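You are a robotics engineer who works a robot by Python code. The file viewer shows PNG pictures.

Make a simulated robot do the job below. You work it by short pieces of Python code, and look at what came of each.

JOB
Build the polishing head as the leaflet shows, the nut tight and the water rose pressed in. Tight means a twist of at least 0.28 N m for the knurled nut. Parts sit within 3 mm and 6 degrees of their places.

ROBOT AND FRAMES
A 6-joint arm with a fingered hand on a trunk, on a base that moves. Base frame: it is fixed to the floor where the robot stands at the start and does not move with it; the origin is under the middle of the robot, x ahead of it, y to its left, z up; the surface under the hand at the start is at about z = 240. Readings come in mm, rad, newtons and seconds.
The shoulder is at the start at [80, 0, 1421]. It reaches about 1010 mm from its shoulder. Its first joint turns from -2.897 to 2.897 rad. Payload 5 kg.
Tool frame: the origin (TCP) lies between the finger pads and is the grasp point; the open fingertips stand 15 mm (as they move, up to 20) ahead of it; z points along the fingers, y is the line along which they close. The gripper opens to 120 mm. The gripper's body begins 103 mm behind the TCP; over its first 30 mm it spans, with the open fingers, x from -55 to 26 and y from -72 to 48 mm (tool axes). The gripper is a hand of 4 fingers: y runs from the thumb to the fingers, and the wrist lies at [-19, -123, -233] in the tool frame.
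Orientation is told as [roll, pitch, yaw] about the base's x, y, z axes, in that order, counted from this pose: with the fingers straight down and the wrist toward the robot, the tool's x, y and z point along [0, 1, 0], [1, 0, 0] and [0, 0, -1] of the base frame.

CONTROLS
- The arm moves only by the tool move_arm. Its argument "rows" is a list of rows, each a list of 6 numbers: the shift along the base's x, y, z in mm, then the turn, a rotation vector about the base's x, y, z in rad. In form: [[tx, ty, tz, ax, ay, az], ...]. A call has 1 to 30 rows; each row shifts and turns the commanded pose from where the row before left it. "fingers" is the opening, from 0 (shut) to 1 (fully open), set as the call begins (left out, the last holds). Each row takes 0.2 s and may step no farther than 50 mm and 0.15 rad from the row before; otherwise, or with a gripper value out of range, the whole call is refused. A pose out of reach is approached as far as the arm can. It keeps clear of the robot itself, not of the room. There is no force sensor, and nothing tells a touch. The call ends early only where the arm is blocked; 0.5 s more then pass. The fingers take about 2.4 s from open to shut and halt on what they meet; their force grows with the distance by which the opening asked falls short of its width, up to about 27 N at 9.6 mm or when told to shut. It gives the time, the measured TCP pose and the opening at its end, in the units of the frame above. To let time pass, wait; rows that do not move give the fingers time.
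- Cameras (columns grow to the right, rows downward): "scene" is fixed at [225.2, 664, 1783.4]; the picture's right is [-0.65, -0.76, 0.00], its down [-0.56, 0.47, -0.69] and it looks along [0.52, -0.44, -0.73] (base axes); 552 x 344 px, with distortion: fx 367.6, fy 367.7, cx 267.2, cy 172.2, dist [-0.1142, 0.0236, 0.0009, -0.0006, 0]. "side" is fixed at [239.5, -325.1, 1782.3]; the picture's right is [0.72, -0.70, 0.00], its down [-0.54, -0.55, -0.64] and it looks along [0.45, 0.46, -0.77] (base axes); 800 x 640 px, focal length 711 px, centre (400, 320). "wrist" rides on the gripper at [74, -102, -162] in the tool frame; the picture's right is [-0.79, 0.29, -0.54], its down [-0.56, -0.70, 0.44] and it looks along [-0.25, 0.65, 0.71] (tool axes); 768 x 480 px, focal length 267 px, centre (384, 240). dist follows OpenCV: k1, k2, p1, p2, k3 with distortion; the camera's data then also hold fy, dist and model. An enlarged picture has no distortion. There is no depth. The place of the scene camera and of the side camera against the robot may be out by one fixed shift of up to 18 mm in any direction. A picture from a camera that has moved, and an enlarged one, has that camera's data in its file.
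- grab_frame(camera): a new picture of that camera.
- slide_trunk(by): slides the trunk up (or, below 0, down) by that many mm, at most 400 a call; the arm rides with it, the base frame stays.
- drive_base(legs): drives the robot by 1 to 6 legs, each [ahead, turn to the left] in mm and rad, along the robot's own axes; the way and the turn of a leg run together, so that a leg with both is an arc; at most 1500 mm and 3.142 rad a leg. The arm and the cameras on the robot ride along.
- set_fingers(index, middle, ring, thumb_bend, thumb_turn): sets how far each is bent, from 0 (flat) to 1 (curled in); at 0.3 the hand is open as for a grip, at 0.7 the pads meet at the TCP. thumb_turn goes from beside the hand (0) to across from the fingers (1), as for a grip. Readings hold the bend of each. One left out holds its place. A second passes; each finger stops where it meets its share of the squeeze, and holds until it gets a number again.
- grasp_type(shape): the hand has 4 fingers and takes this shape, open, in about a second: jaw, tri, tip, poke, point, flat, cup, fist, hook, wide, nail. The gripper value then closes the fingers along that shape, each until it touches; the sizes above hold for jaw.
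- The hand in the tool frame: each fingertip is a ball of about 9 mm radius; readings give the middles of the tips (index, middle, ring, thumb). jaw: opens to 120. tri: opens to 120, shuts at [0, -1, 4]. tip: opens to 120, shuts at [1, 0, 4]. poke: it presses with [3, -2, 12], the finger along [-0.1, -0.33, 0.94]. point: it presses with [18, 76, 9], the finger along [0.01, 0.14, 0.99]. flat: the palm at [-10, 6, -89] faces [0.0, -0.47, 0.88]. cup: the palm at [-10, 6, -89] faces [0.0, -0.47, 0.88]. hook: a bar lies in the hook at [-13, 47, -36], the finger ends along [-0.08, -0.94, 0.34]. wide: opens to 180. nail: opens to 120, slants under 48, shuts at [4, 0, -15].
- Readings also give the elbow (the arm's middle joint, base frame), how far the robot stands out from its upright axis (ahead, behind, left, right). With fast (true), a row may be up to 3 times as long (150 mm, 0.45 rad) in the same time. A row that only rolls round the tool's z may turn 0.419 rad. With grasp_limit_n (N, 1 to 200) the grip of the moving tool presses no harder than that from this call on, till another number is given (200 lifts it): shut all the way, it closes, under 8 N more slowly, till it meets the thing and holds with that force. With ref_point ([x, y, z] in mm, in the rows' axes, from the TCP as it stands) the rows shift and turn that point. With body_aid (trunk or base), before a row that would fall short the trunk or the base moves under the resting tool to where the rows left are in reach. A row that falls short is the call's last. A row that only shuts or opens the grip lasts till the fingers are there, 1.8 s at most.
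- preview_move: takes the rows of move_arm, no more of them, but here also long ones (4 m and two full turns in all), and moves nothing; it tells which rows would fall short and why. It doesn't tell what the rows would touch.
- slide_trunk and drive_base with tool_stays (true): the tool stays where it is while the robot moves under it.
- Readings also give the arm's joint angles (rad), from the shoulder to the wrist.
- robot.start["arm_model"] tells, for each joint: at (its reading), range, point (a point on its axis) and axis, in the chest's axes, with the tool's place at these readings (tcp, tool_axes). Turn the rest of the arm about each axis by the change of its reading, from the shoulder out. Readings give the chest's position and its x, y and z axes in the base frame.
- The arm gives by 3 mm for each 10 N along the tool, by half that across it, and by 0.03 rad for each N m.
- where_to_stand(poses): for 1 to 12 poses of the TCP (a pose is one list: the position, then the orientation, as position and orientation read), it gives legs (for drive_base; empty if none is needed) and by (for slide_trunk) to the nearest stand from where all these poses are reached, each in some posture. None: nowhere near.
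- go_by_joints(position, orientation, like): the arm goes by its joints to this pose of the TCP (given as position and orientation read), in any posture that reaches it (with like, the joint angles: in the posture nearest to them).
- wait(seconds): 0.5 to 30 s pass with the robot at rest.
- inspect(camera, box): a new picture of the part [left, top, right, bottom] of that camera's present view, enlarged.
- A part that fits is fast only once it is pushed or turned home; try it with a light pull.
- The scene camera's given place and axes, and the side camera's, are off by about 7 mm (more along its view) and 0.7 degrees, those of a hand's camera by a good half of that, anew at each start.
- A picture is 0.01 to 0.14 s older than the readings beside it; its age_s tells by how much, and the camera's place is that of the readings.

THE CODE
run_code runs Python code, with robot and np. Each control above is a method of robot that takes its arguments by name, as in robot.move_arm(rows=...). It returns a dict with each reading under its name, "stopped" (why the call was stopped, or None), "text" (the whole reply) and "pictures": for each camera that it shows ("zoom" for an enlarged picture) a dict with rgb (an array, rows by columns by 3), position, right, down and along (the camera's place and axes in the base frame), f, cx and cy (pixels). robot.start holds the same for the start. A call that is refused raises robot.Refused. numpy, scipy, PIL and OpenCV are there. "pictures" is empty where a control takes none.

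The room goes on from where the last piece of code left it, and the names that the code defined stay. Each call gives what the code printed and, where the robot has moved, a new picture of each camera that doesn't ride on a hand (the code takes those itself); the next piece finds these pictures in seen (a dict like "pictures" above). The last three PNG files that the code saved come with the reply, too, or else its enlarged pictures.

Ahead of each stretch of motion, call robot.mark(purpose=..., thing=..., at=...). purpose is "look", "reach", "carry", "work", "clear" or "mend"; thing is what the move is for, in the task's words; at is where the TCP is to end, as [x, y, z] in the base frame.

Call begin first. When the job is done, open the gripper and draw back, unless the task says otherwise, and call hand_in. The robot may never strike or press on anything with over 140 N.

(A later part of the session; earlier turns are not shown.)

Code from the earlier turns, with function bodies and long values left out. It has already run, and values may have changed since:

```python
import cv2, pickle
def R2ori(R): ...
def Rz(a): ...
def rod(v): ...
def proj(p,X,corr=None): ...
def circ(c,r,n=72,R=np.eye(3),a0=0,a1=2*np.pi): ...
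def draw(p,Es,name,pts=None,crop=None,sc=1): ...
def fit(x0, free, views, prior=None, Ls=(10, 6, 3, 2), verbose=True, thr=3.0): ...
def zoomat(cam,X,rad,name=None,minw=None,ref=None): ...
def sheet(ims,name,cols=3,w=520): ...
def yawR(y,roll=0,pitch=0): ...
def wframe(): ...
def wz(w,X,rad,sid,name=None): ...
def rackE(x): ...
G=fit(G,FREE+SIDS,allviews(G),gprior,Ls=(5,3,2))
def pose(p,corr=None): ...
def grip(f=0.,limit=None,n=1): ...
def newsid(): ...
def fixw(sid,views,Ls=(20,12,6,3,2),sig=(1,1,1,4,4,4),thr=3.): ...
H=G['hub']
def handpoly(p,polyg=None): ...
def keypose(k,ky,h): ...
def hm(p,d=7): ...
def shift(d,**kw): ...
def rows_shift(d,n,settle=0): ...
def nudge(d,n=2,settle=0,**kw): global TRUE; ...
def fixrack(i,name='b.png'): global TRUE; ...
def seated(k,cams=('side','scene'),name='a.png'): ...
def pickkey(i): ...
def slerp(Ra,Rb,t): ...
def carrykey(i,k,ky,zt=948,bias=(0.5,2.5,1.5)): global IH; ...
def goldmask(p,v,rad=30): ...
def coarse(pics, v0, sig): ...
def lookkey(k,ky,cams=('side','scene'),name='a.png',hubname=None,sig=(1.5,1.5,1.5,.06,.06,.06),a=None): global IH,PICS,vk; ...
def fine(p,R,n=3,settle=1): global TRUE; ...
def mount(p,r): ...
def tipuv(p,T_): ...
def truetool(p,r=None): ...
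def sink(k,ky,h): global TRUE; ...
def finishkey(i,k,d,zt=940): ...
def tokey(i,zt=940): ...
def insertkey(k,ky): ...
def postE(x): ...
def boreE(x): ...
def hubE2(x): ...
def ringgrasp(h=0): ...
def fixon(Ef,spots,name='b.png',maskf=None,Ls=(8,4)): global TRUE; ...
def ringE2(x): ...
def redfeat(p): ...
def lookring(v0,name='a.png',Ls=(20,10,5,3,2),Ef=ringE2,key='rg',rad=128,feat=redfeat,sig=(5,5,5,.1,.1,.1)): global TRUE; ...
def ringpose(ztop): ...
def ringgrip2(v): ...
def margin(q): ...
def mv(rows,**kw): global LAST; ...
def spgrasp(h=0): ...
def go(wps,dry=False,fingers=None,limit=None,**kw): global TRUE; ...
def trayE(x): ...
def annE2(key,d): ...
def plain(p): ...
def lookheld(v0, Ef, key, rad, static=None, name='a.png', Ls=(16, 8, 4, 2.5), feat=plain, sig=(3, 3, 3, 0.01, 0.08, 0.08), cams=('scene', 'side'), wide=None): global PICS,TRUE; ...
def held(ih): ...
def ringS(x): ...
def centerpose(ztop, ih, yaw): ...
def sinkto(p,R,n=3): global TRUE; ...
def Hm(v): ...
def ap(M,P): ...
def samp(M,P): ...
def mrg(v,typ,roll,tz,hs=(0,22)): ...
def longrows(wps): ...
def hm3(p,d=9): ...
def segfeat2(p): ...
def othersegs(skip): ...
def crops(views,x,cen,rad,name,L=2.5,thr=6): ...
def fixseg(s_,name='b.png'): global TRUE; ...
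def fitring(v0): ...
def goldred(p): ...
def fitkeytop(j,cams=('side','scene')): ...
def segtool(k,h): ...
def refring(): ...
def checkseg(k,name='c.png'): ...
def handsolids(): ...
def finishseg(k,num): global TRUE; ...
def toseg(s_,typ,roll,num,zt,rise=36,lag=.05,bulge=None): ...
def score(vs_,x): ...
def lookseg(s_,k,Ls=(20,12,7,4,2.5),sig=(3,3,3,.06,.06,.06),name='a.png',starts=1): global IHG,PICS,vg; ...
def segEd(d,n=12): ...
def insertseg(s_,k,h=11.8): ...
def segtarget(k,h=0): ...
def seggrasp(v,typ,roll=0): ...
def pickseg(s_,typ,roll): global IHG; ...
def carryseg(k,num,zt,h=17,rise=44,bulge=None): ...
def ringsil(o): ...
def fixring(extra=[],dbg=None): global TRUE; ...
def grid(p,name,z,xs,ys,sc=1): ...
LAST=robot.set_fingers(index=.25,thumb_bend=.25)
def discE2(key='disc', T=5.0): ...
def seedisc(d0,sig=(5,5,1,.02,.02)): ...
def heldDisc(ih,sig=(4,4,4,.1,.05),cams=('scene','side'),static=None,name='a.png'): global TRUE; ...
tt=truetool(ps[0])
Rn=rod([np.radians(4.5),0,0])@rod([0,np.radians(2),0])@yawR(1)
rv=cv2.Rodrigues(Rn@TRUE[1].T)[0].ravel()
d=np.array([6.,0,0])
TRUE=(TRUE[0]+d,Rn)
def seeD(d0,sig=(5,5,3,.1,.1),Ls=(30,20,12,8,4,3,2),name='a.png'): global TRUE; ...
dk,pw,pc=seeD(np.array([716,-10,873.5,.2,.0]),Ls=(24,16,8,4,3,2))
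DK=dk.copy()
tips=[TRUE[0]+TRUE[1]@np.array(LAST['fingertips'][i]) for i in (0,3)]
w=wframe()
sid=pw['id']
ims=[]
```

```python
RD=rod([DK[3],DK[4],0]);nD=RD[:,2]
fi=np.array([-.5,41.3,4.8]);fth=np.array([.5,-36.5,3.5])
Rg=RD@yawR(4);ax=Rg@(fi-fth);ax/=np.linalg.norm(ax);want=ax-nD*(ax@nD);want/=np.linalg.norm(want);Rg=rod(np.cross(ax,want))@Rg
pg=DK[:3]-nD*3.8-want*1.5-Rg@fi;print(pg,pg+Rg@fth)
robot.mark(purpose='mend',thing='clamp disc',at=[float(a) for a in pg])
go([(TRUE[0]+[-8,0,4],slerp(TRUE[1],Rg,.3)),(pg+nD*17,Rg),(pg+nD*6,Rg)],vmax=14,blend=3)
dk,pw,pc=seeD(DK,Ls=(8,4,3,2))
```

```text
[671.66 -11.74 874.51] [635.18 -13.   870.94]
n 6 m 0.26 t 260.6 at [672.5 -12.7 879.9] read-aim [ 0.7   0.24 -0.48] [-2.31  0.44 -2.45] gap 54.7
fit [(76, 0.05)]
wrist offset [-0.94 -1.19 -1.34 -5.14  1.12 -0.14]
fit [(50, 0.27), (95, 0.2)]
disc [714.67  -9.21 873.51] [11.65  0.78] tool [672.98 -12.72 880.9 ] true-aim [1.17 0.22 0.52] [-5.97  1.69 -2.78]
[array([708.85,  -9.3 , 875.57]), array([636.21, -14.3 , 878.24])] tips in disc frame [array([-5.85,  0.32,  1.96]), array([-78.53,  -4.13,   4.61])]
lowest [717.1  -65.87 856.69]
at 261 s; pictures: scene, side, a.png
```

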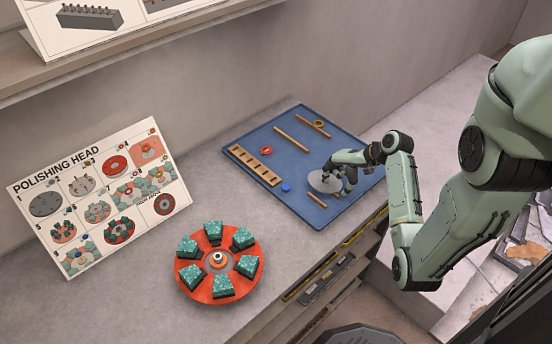

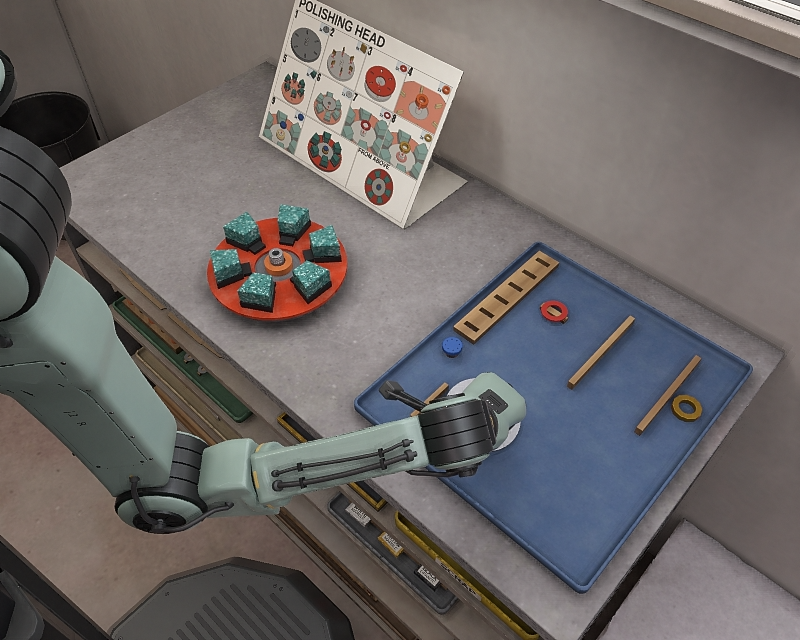

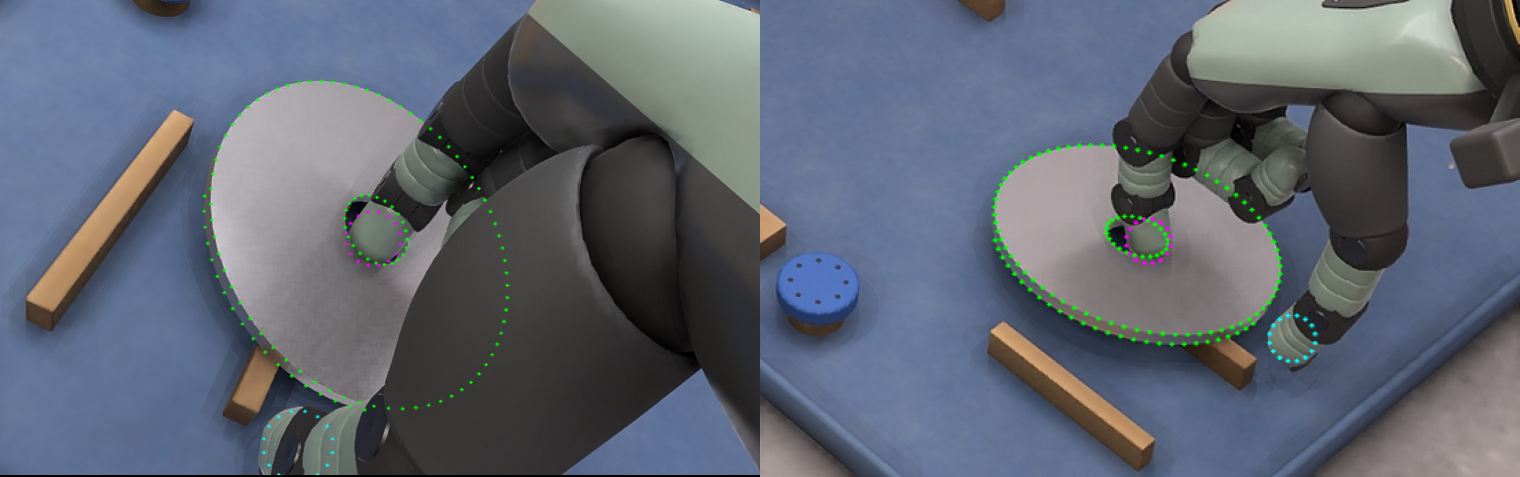

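```python
print(LAST['fingertips'])
DK=dk.copy();RD=rod([DK[3],DK[4],0]);nD=RD[:,2]
Rn=rod(RD[:,1]*np.radians(-1.0))@TRUE[1];pn=TRUE[0]+RD@np.array([3.5,0,-6.6])
rv=cv2.Rodrigues(Rn@TRUE[1].T)[0].ravel()
rows=[np.r_[RD@np.array([3.,0,-1.6]),rv],np.r_[RD@np.array([.5,0,-3.]),0,0,0],np.r_[RD@np.array([0,0,-2.]),0,0,0]]
mv([[float(a) for a in r_] for r_ in rows]);TRUE=(pn,Rn);print(LAST['position'],LAST['fingertips'],LAST['finger_gap'],LAST['time'])
dk,pw,pc=seeD(DK,Ls=(8,4,3,2))
```

```text
[[0.0, 36.0, 5.6], [-11.1, -4.5, -55.6], [-32.7, -8.0, -66.1], [0.3, -36.8, 2.6]]
[675.9, -10.5, 874.3] [[-0.4, 33.5, 5.3], [-11.1, -4.5, -55.6], [-32.7, -8.0, -66.1], [0.3, -36.8, 2.6]] 52.7 261.6
fit [(76, 0.04)]
wrist offset [-0.87 -0.97 -0.84 -3.31  0.66 -0.72]
fit [(48, 0.22), (94, 0.21)]
disc [714.69  -9.22 873.46] [11.66  0.88] tool [676.44 -11.04 873.43] true-aim [ 0.06  0.34 -0.96] [2.1  4.95 3.56]
[array([709.91,  -8.22, 868.72]), array([639.71, -12.61, 870.33])] tips in disc frame [array([-4.7 ,  0.02, -4.92]), array([-74.92,  -4.07,  -3.53])]
lowest [717.09 -65.88 856.63]
at 262 s; pictures: scene, side, a.png
```

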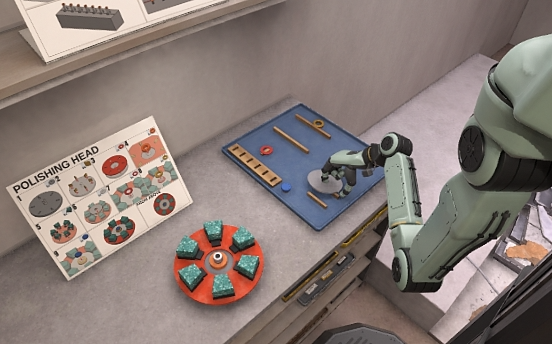

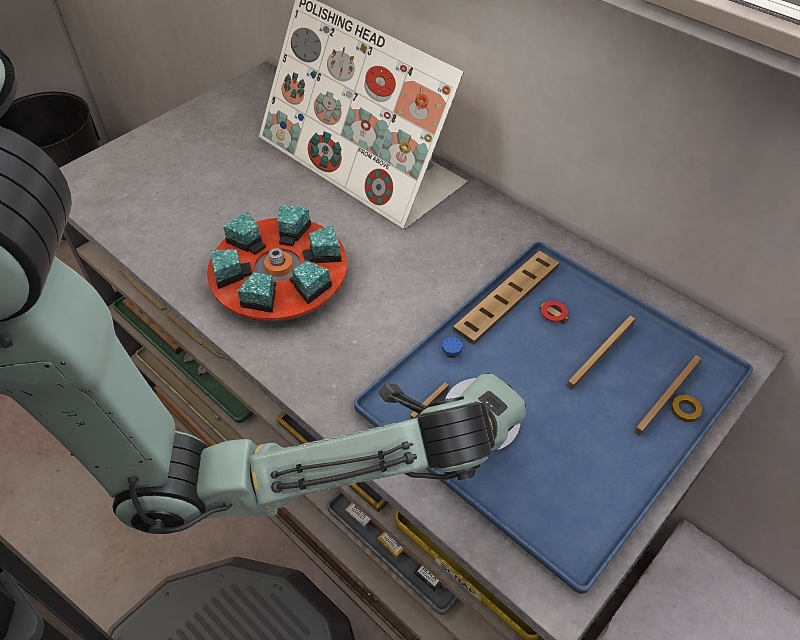

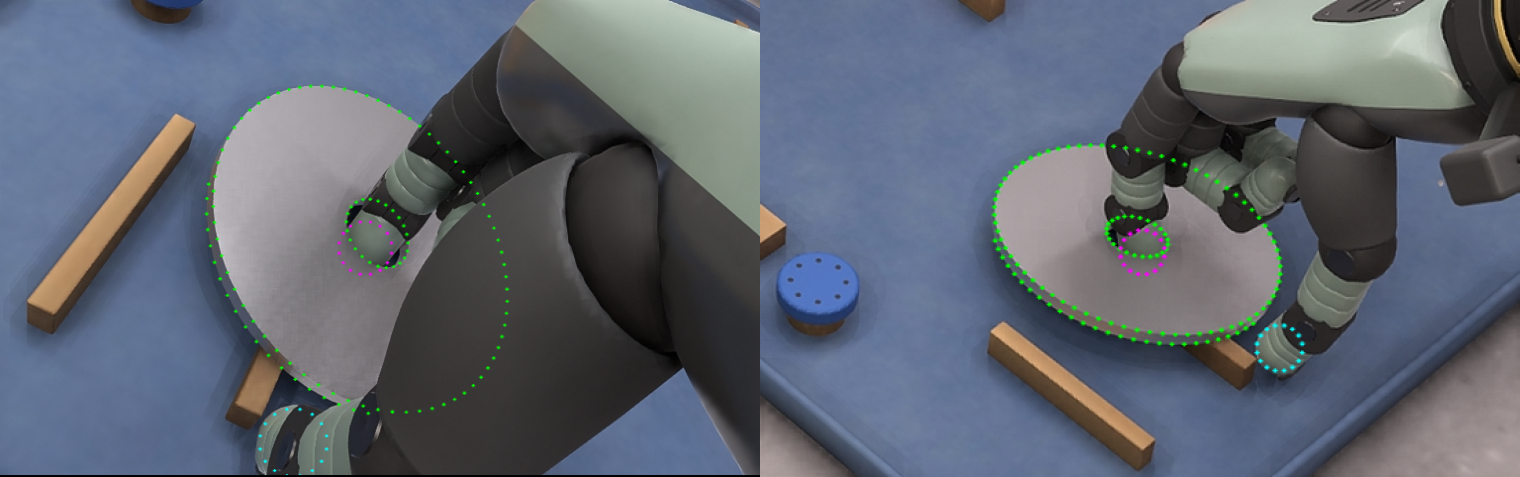

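```python
grip(0,18,2)
dk,pw,pc=seeD(dk,Ls=(14,8,4,3,2))
```

```text
grip t 263.1 gap 43.3 [[-0.4, 32.2, 4.6], [-10.8, -4.7, -60.2], [-32.6, -8.0, -69.7], [0.0, -27.2, 2.8]] [675.7, -10.6, 874.1]
fit [(76, 0.04)]
wrist offset [-0.81 -0.89 -0.82 -3.26  0.81 -0.79]
fit [(48, 0.2), (90, 0.23)]
disc [714.67  -9.07 873.46] [11.68  1.19] tool [676.32 -11.03 873.18] true-aim [-0.12  0.01 -0.26] [-0.18 -0.22 -0.38]
[array([708.49,  -8.44, 869.13]), array([649.19, -12.23, 869.97])] tips in disc frame [array([-6.08, -0.27, -4.49]), array([-65.4 ,  -3.93,  -4.13])]
lowest [722.13 -65.27 856.59]
at 263 s; pictures: scene, side, a.png
```

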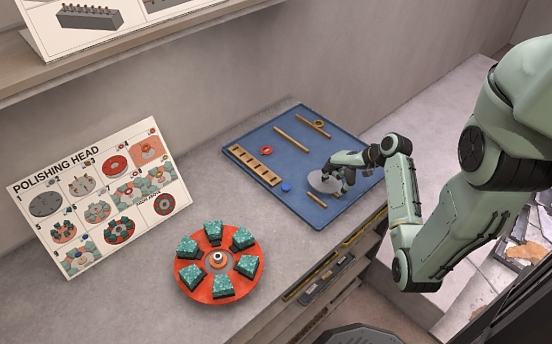

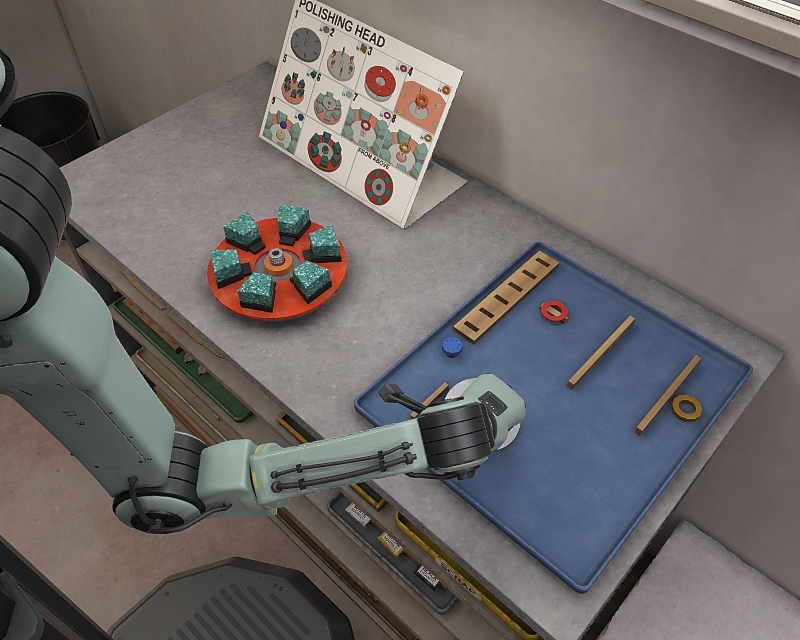

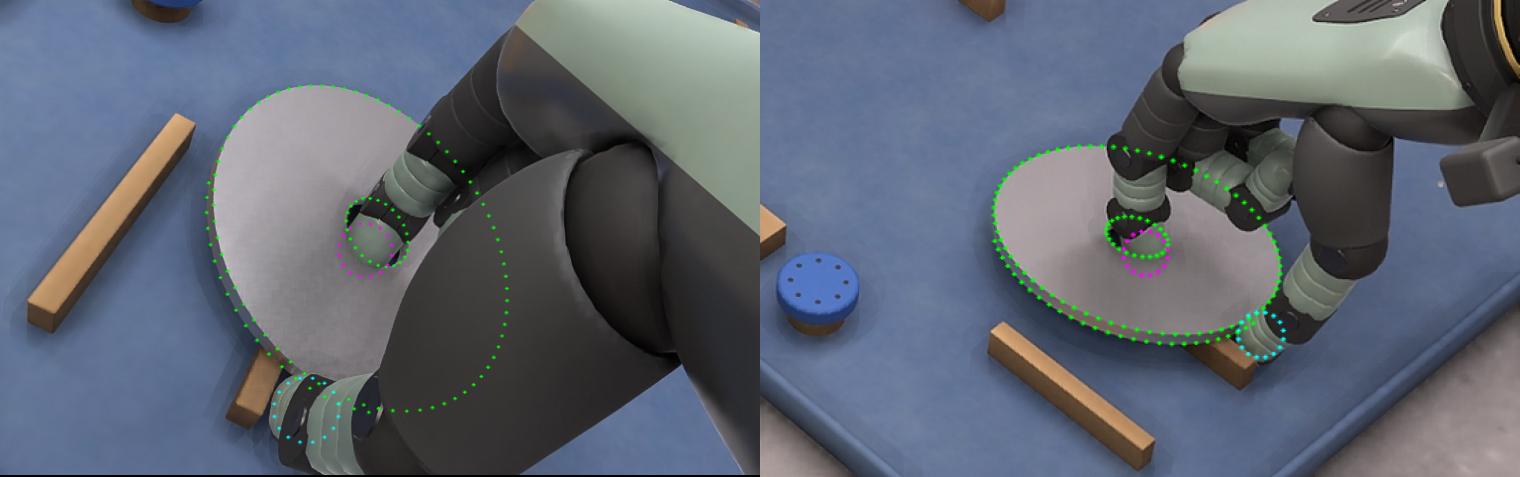

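```python
ihD=(TRUE[1].T@(dk[:3]-TRUE[0]),TRUE[1].T@rod([dk[3],dk[4],0]));print(ihD[0],ihD[1][:,2])
robot.mark(purpose='carry',thing='clamp disc',at=[643.,434.,926.])
mv([[0,0,4.,0,0,0],[0,0,7.,0,0,0],[0,0,9.,0,0,0]]);TRUE=(TRUE[0]+[0,0,20],TRUE[1]);print(LAST['position'],LAST['fingertips'],LAST['finger_gap'],LAST['time'])
dk,pw,pc=seeD(dk+[0,0,20,0,0],Ls=(20,14,8,4,3,2))
ihD=(TRUE[1].T@(dk[:3]-TRUE[0]),TRUE[1].T@rod([dk[3],dk[4],0]));print(ihD[0],ihD[1][:,2])
```

```text
[-0.57 38.39  0.26] [-0.01  0.02 -1.  ]
[675.2, -10.5, 894.1] [[-0.9, 32.6, 4.7], [-10.7, -2.6, -69.8], [-32.3, -4.3, -77.3], [0.2, -26.0, 2.3]] 41.9 264.1
fit [(76, 0.04)]
wrist offset [-0.02  0.49 -0.21 -0.66 -0.87  0.79]
fit [(47, 0.08), (84, 0.06)]
disc [713.35  -9.28 892.72] [12.65  2.65] tool [674.81 -10.8  893.53] true-aim [-1.51  0.23  0.35] [ 1.56 -3.56 -0.11]
[array([707.43,  -8.65, 889.42]), array([648.88, -11.81, 890.78])] tips in disc frame [array([-5.76, -0.15, -3.63]), array([-64.33,  -3.23,  -4.29])]
lowest [725.58 -64.26 874.66]
[-1.25 38.53  1.38] [-0.02  0.05 -1.  ]
at 264 s; pictures: scene, side, a.png
```

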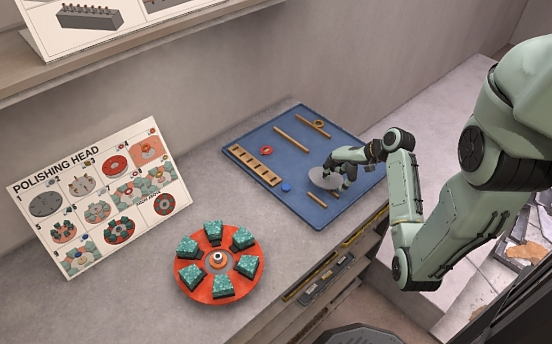

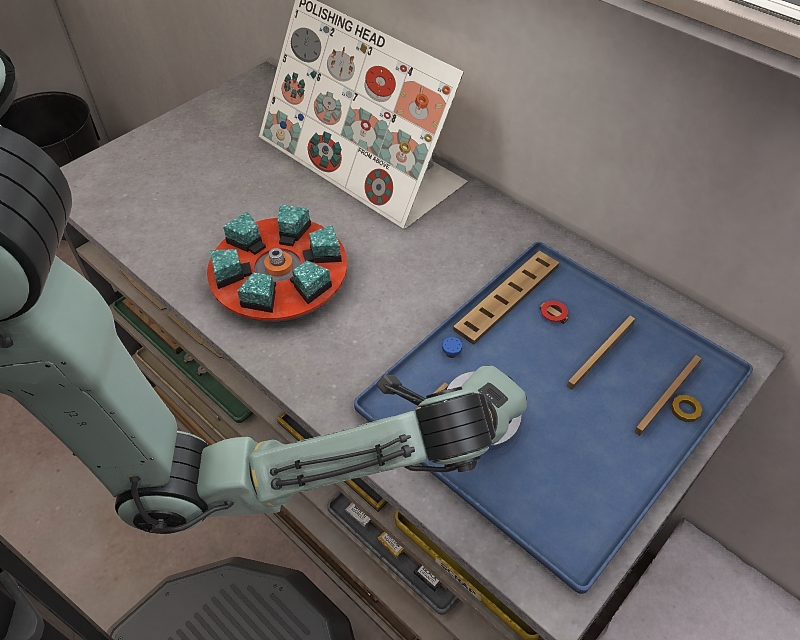

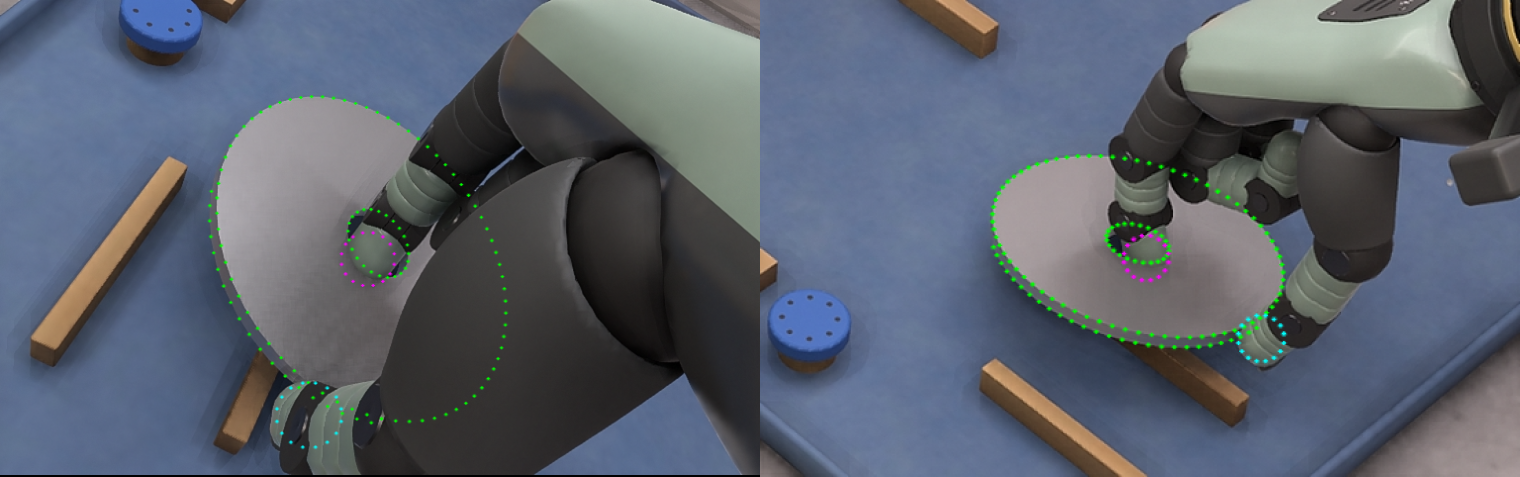

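```python
pH,RH=centerpose(946.,ihD,2.9);print(pH,R2ori(RH))
wps=[(TRUE[0]+[0,10,35],slerp(TRUE[1],RH,.15)),(np.r_[660,130,962],slerp(TRUE[1],RH,.7)),(np.r_[pH[:2]+[0,-130],962],RH),(np.r_[pH[:2]+[0,-8],956],RH),(pH,RH)]
go(wps,vmax=32,dry=True)
go(wps,vmax=32);print(LAST['fingertips'])
```

```text
[641.68 435.8  945.36] [-0.02 -0.05  0.05]
rows 18 margin -0.10 elbow z 1020 [-0.78 -0.    0.    2.14 -0.49 -1.61  0.62] every row is in reach
fingertips at the last pose, as now bent (base frame): [[675.0, 437.0, 943.0], [636.0, 425.0, 1015.0], [634.0, 403.0, 1023.0], [616.0, 434.0, 942.0]]
n 18 m -0.10 t 268.1 at [641.6 436.1 944.4] read-aim [-0.08  0.3  -0.96] [-0.24 -0.22  3.76] gap 41.6
[[0.2, 32.2, 5.6], [-11.3, -2.1, -69.5], [-32.3, -4.3, -77.3], [0.2, -26.0, 2.3]]
at 268 s; pictures: scene, side
```

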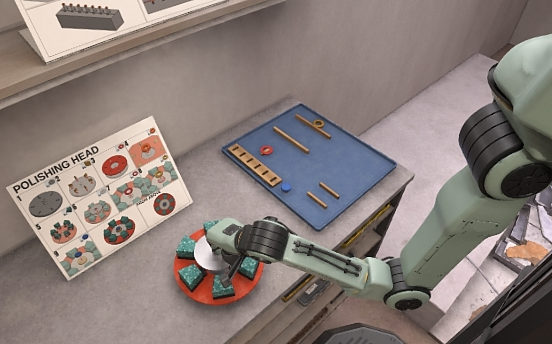

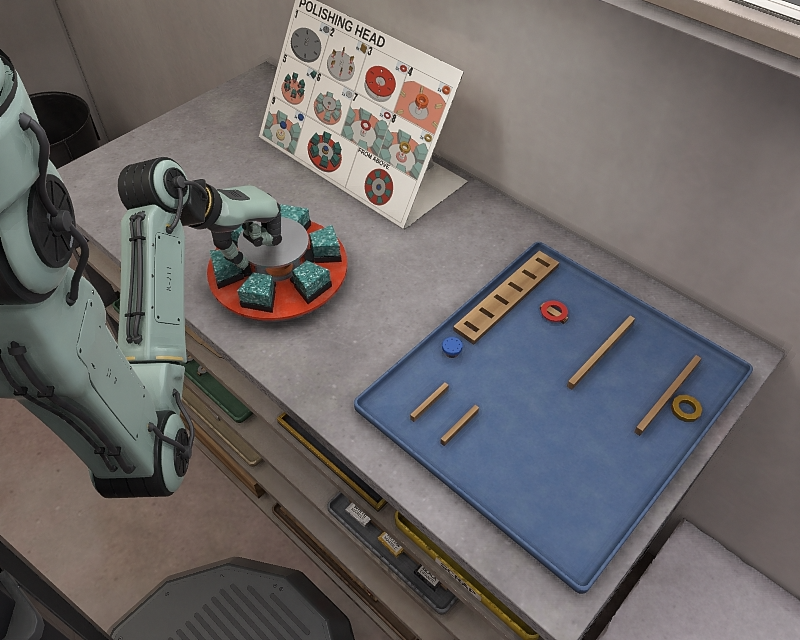

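```python
def hubDisc(name='a.png'):
    global ihD
    c=TRUE[0]+TRUE[1]@ihD[0];Rr=TRUE[1]@ihD[1]
    sol=[np.vstack([circ(c+Rr[:,2]*1,61,24,Rr)[0],circ(c-Rr[:,2]*6,61,24,Rr)[0]])]
    w,sid,vs_=fixring(sol,dbg='b.png')
    v,tt,ih=heldDisc(ihD,static=(w,sid),name=name);print('off axis',v[:2]-H[:2]);ihD=ih
    Rr=rod([*v[3:5],0]);print('tips in disc frame',[Rr.T@(tt[0]+tt[1]@np.array(LAST['fingertips'][i])-v[:3]) for i in (0,3)])
    return v
v=hubDisc()
```

```text
ring moved [ 0.01 -0.01]
fit [(74, 0.21), (269, 0.31), (60, 0.24), (203, 0.34)]
wrist offset [-1.46 -0.32 -0.56 -1.45  1.51  0.42]
true-aim [-0.55 -0.63 -0.69]
fit [(28, 0.23), (52, 0.16), (64, 0.14)]
disc [680.05 436.46 943.72] [1.58 0.89] tool [641.13 435.17 944.67] in hand [-0.75 38.83  2.83] normal [-0.05  0.06 -1.  ]
off axis [-0.2  -0.04]
tips in disc frame [array([-6.48,  0.45, -3.22]), array([-64.69,  -2.63,  -3.53])]
at 268 s; pictures: b.png, a.png
```

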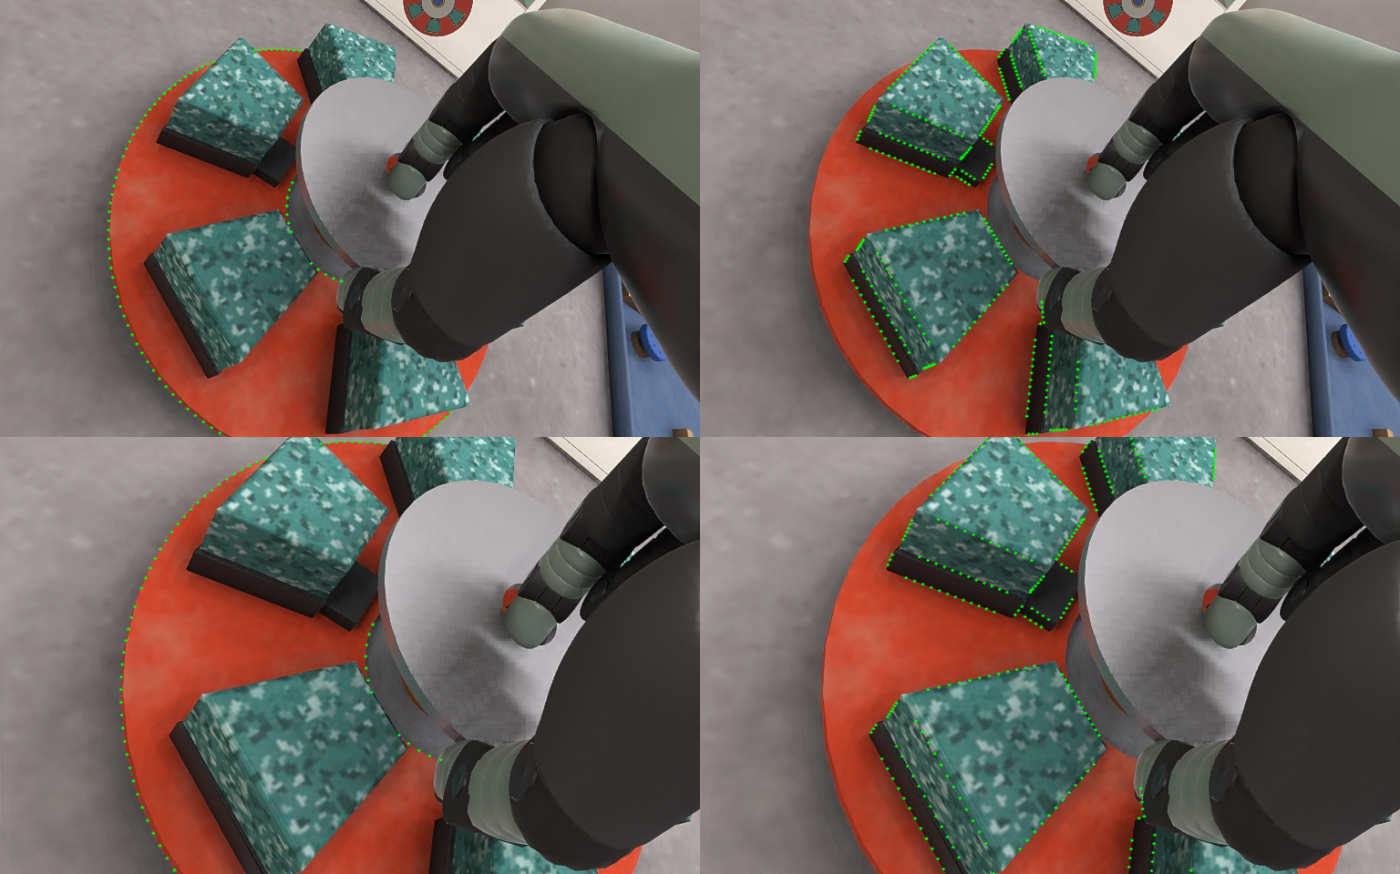

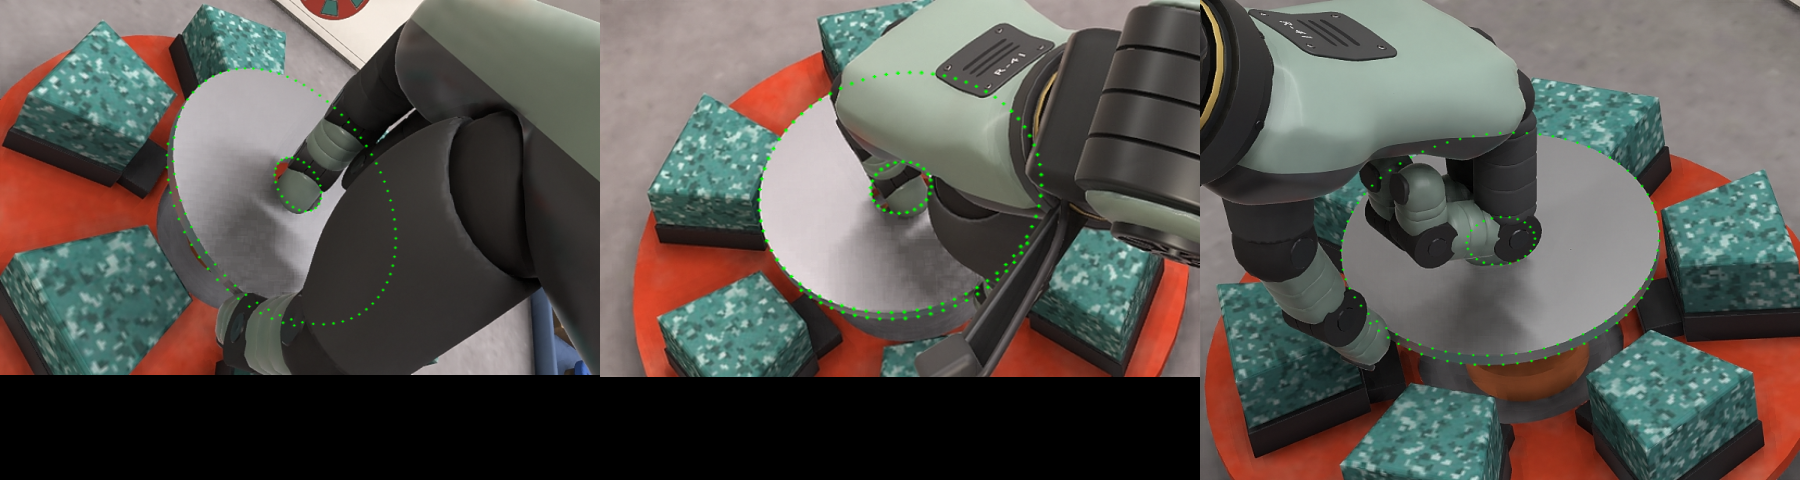

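```python
pH,RH=centerpose(927.,ihD,2.9);d=pH-TRUE[0];rv=cv2.Rodrigues(RH@TRUE[1].T)[0].ravel();print(d,rv)
rows=[np.r_[d[:2],d[2]*.3,rv]]+[np.r_[0,0,d[2]*k,0,0,0] for k in (.3,.2,.13,.07)]
mv([[float(a) for a in r_] for r_ in rows],grasp_limit_n=11);TRUE=(pH,RH);print(LAST['position'],LAST['fingertips'],LAST['finger_gap'],LAST['time'])
v=hubDisc()
```

```text
[  0.19   0.19 -17.28] [-0.03 -0.02 -0.  ]
[641.3, 436.6, 928.7] [[0.3, 32.5, 5.4], [-11.3, -2.1, -69.5], [-32.3, -4.3, -77.3], [0.0, -26.9, 2.9]] 41.6 269.6
ring moved [0. 0.]
fit [(70, 0.23), (256, 0.32), (46, 0.32), (179, 0.36)]
wrist offset [-0.85  0.04 -0.06 -2.16  0.17 -0.62]
true-aim [0.29 1.2  0.8 ]
fit [(35, 0.22), (49, 0.22), (65, 0.18)]
disc [680.38 437.77 927.38] [0.45 0.28] tool [641.62 436.56 928.19] in hand [-0.55 38.63  3.45] normal [-0.06  0.07 -1.  ]
off axis [0.13 1.27]
tips in disc frame [array([-6.  ,  0.43, -2.43]), array([-65.35,  -2.71,  -4.19])]
at 270 s; pictures: scene, side, b.png, a.png
```

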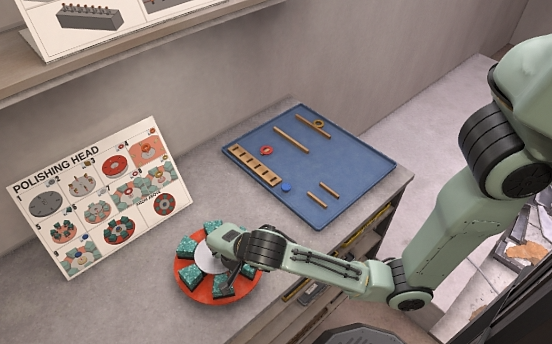

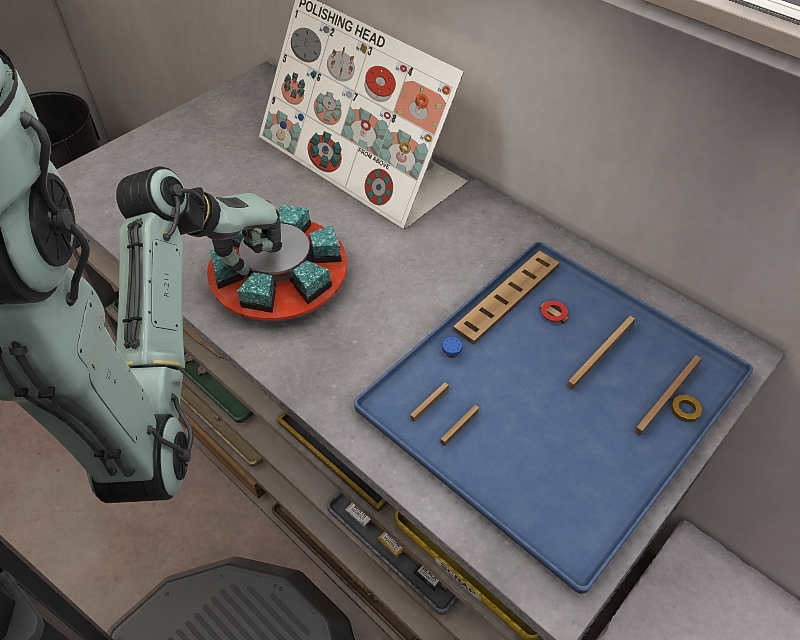

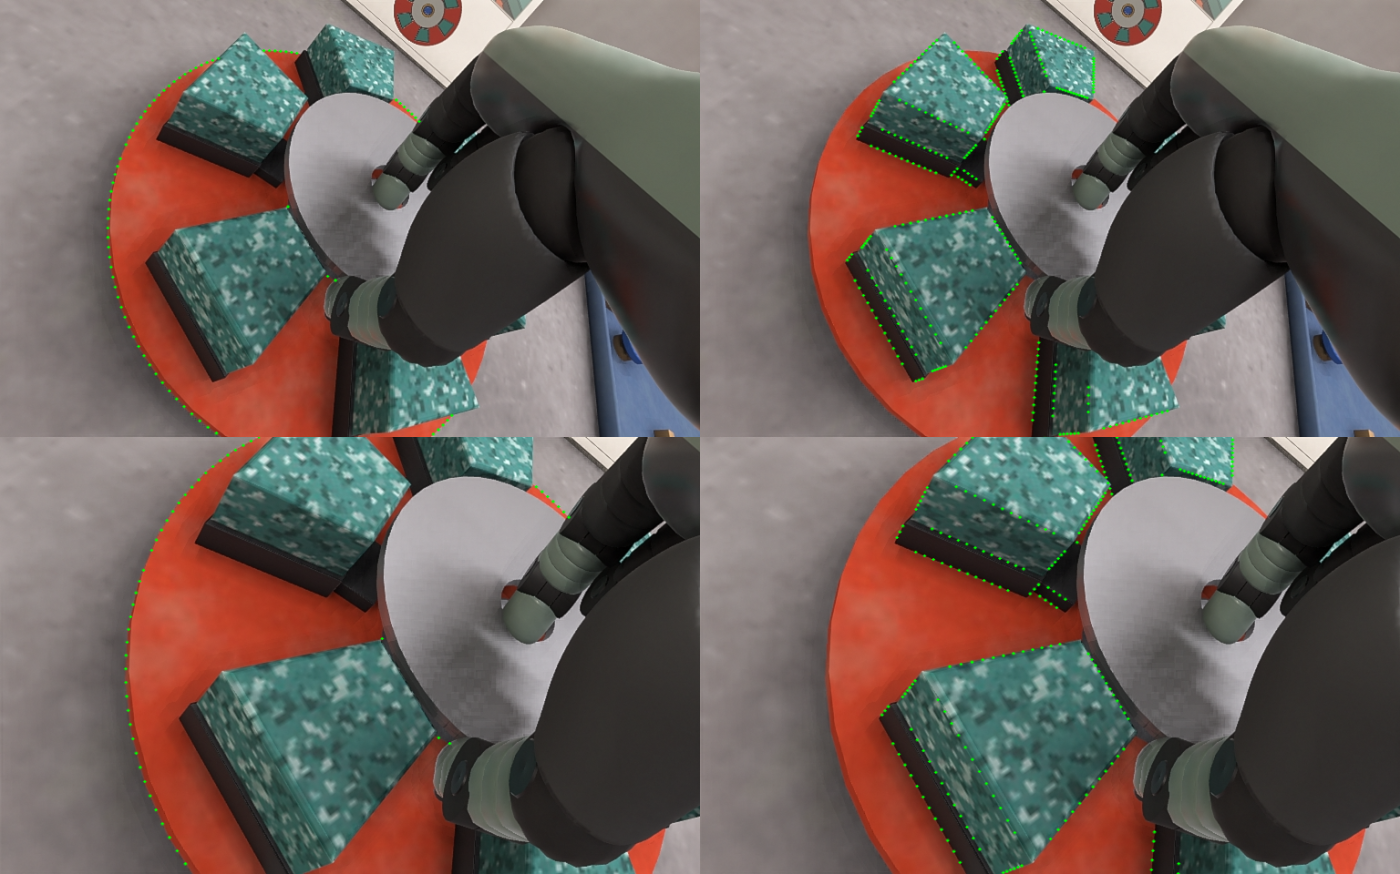

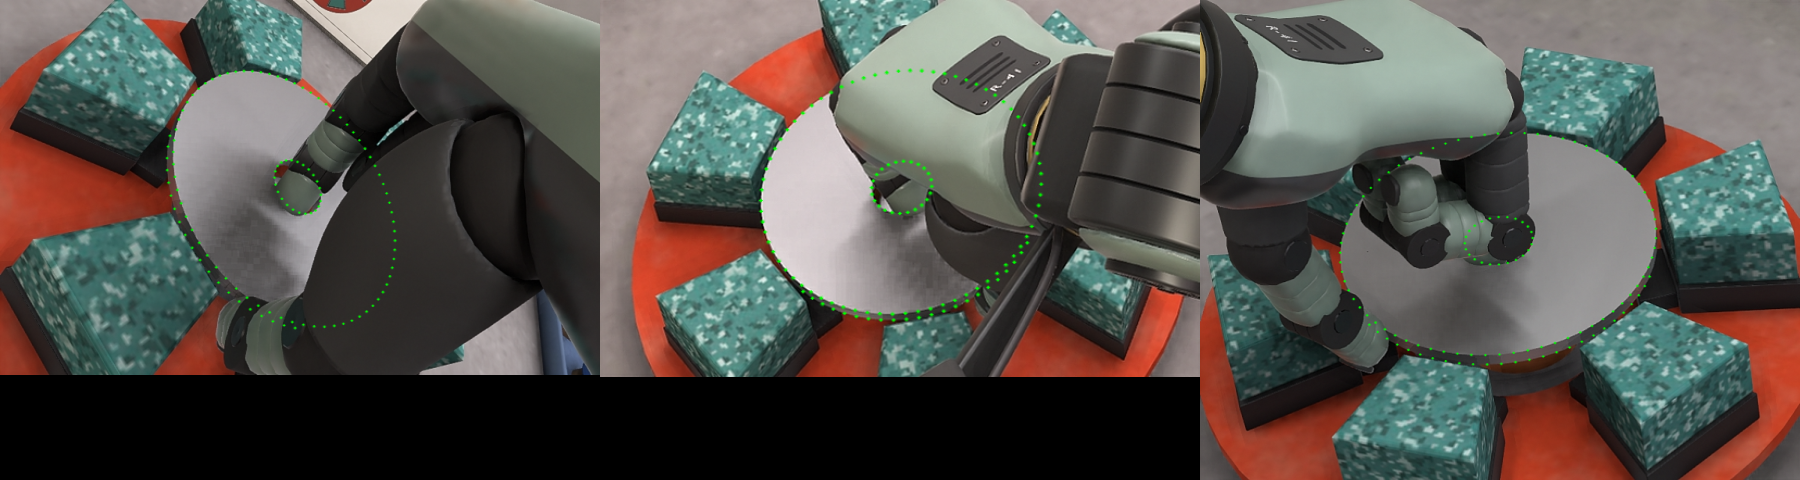

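```python
nudge(np.array([-.1,-1.0,-1.5]),1)
v=hubDisc()
```

```text
t 270.1 read [642.3, 435.5, 926.3] aim [641.52 435.56 926.69] [0.3, 32.5, 5.4] [1.0, -27.6, 3.2]
ring moved [ 0. -0.]
fit [(68, 0.22), (252, 0.34), (45, 0.24), (178, 0.35)]
wrist offset [-0.65  0.97  0.14 -1.4   2.52  0.4 ]
true-aim [-0.45  0.23 -1.03]
fit [(30, 0.14), (43, 0.17), (56, 0.15)]
disc [680.08 437.27 924.12] [1.22 1.02] tool [641.06 435.78 925.66] in hand [-0.26 38.84  4.18] normal [-0.07  0.08 -0.99]
off axis [-0.17  0.77]
tips in disc frame [array([-6.23,  0.15, -1.79]), array([-66.27,  -2.09,  -4.68])]
at 270 s; pictures: scene, side, b.png, a.png
```

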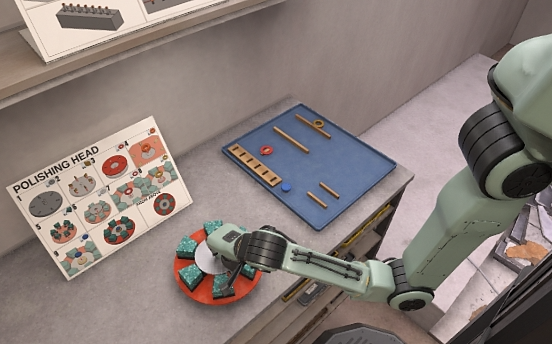

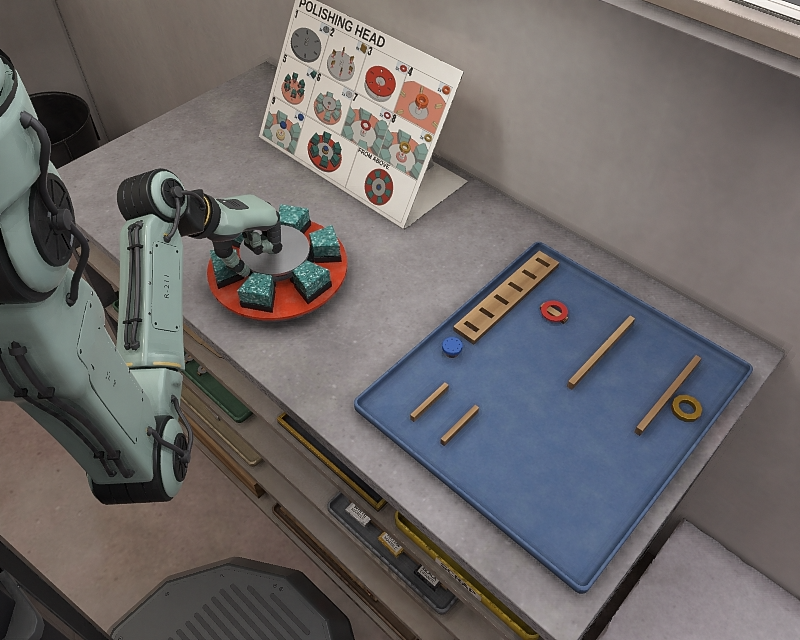

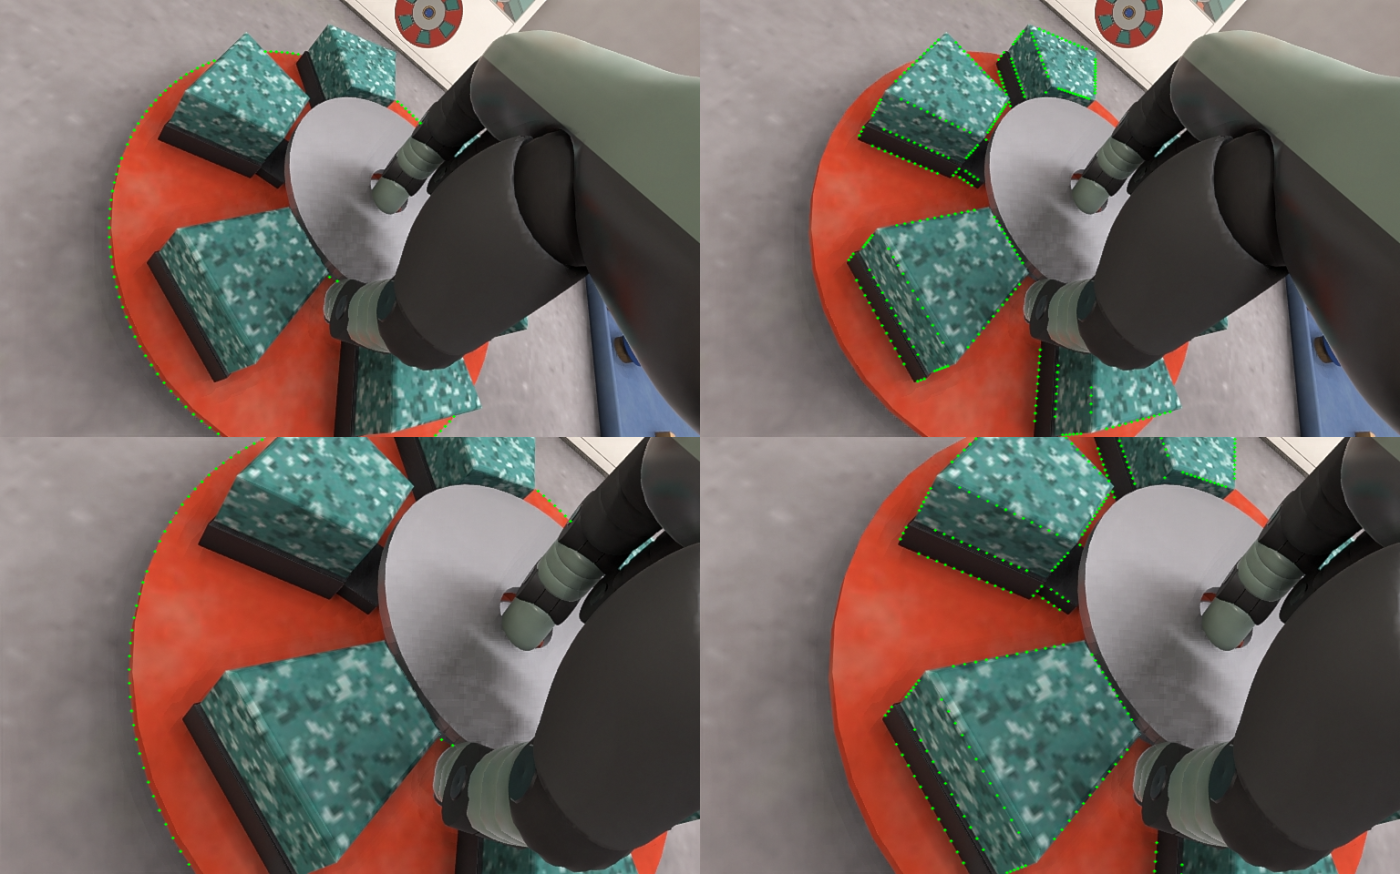

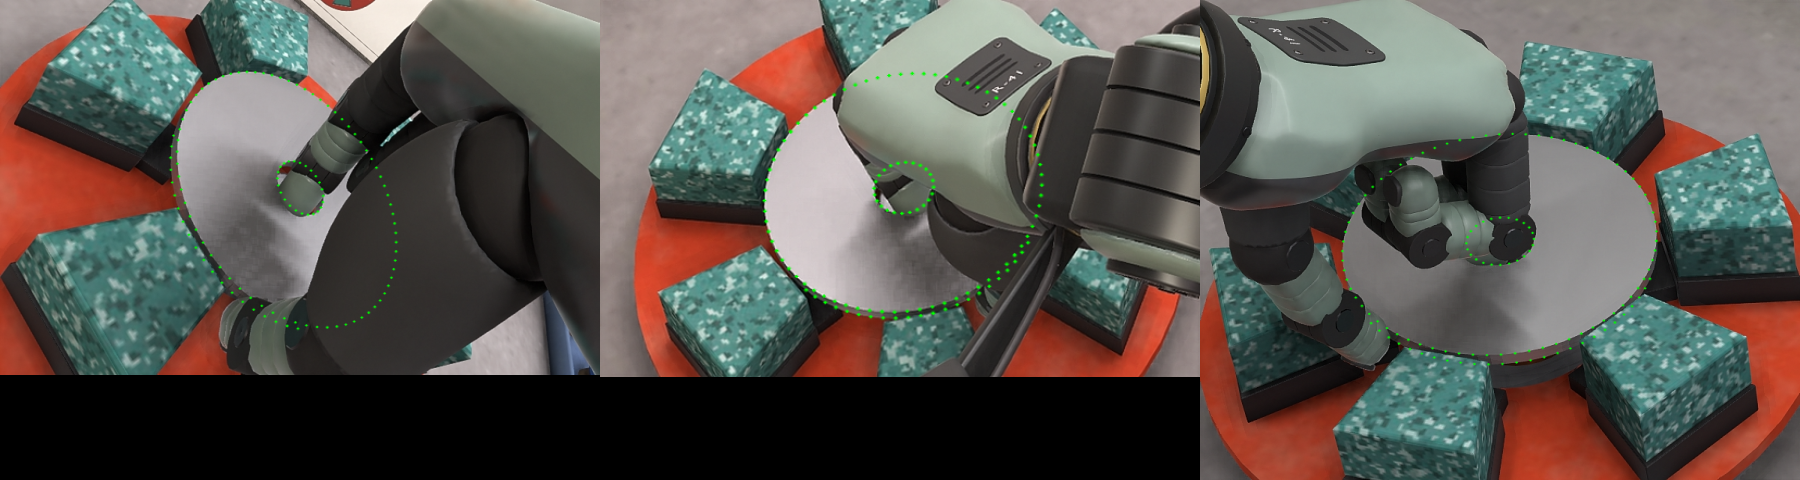

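```python
robot.mark(purpose='clear',thing='clamp disc',at=[float(a) for a in TRUE[0]])
grip(.44,None,2)
w=wframe();sid=newsid();Xd=np.r_[H[:2],903]
a=wz(w,Xd,75,sid,'a.png');b=zoomat('side',Xd,75,'b.png');c=zoomat('scene',Xd,75,'c.png')
```

```text
grip t 271.6 gap 52.9 [[0.5, 34.6, 5.0], [-10.4, -4.0, -55.8], [-33.2, -7.8, -65.4], [0.1, -35.7, 3.6]] [642.3, 435.6, 926.1]
at 272 s; pictures: scene, side, a.png, b.png, c.png
```

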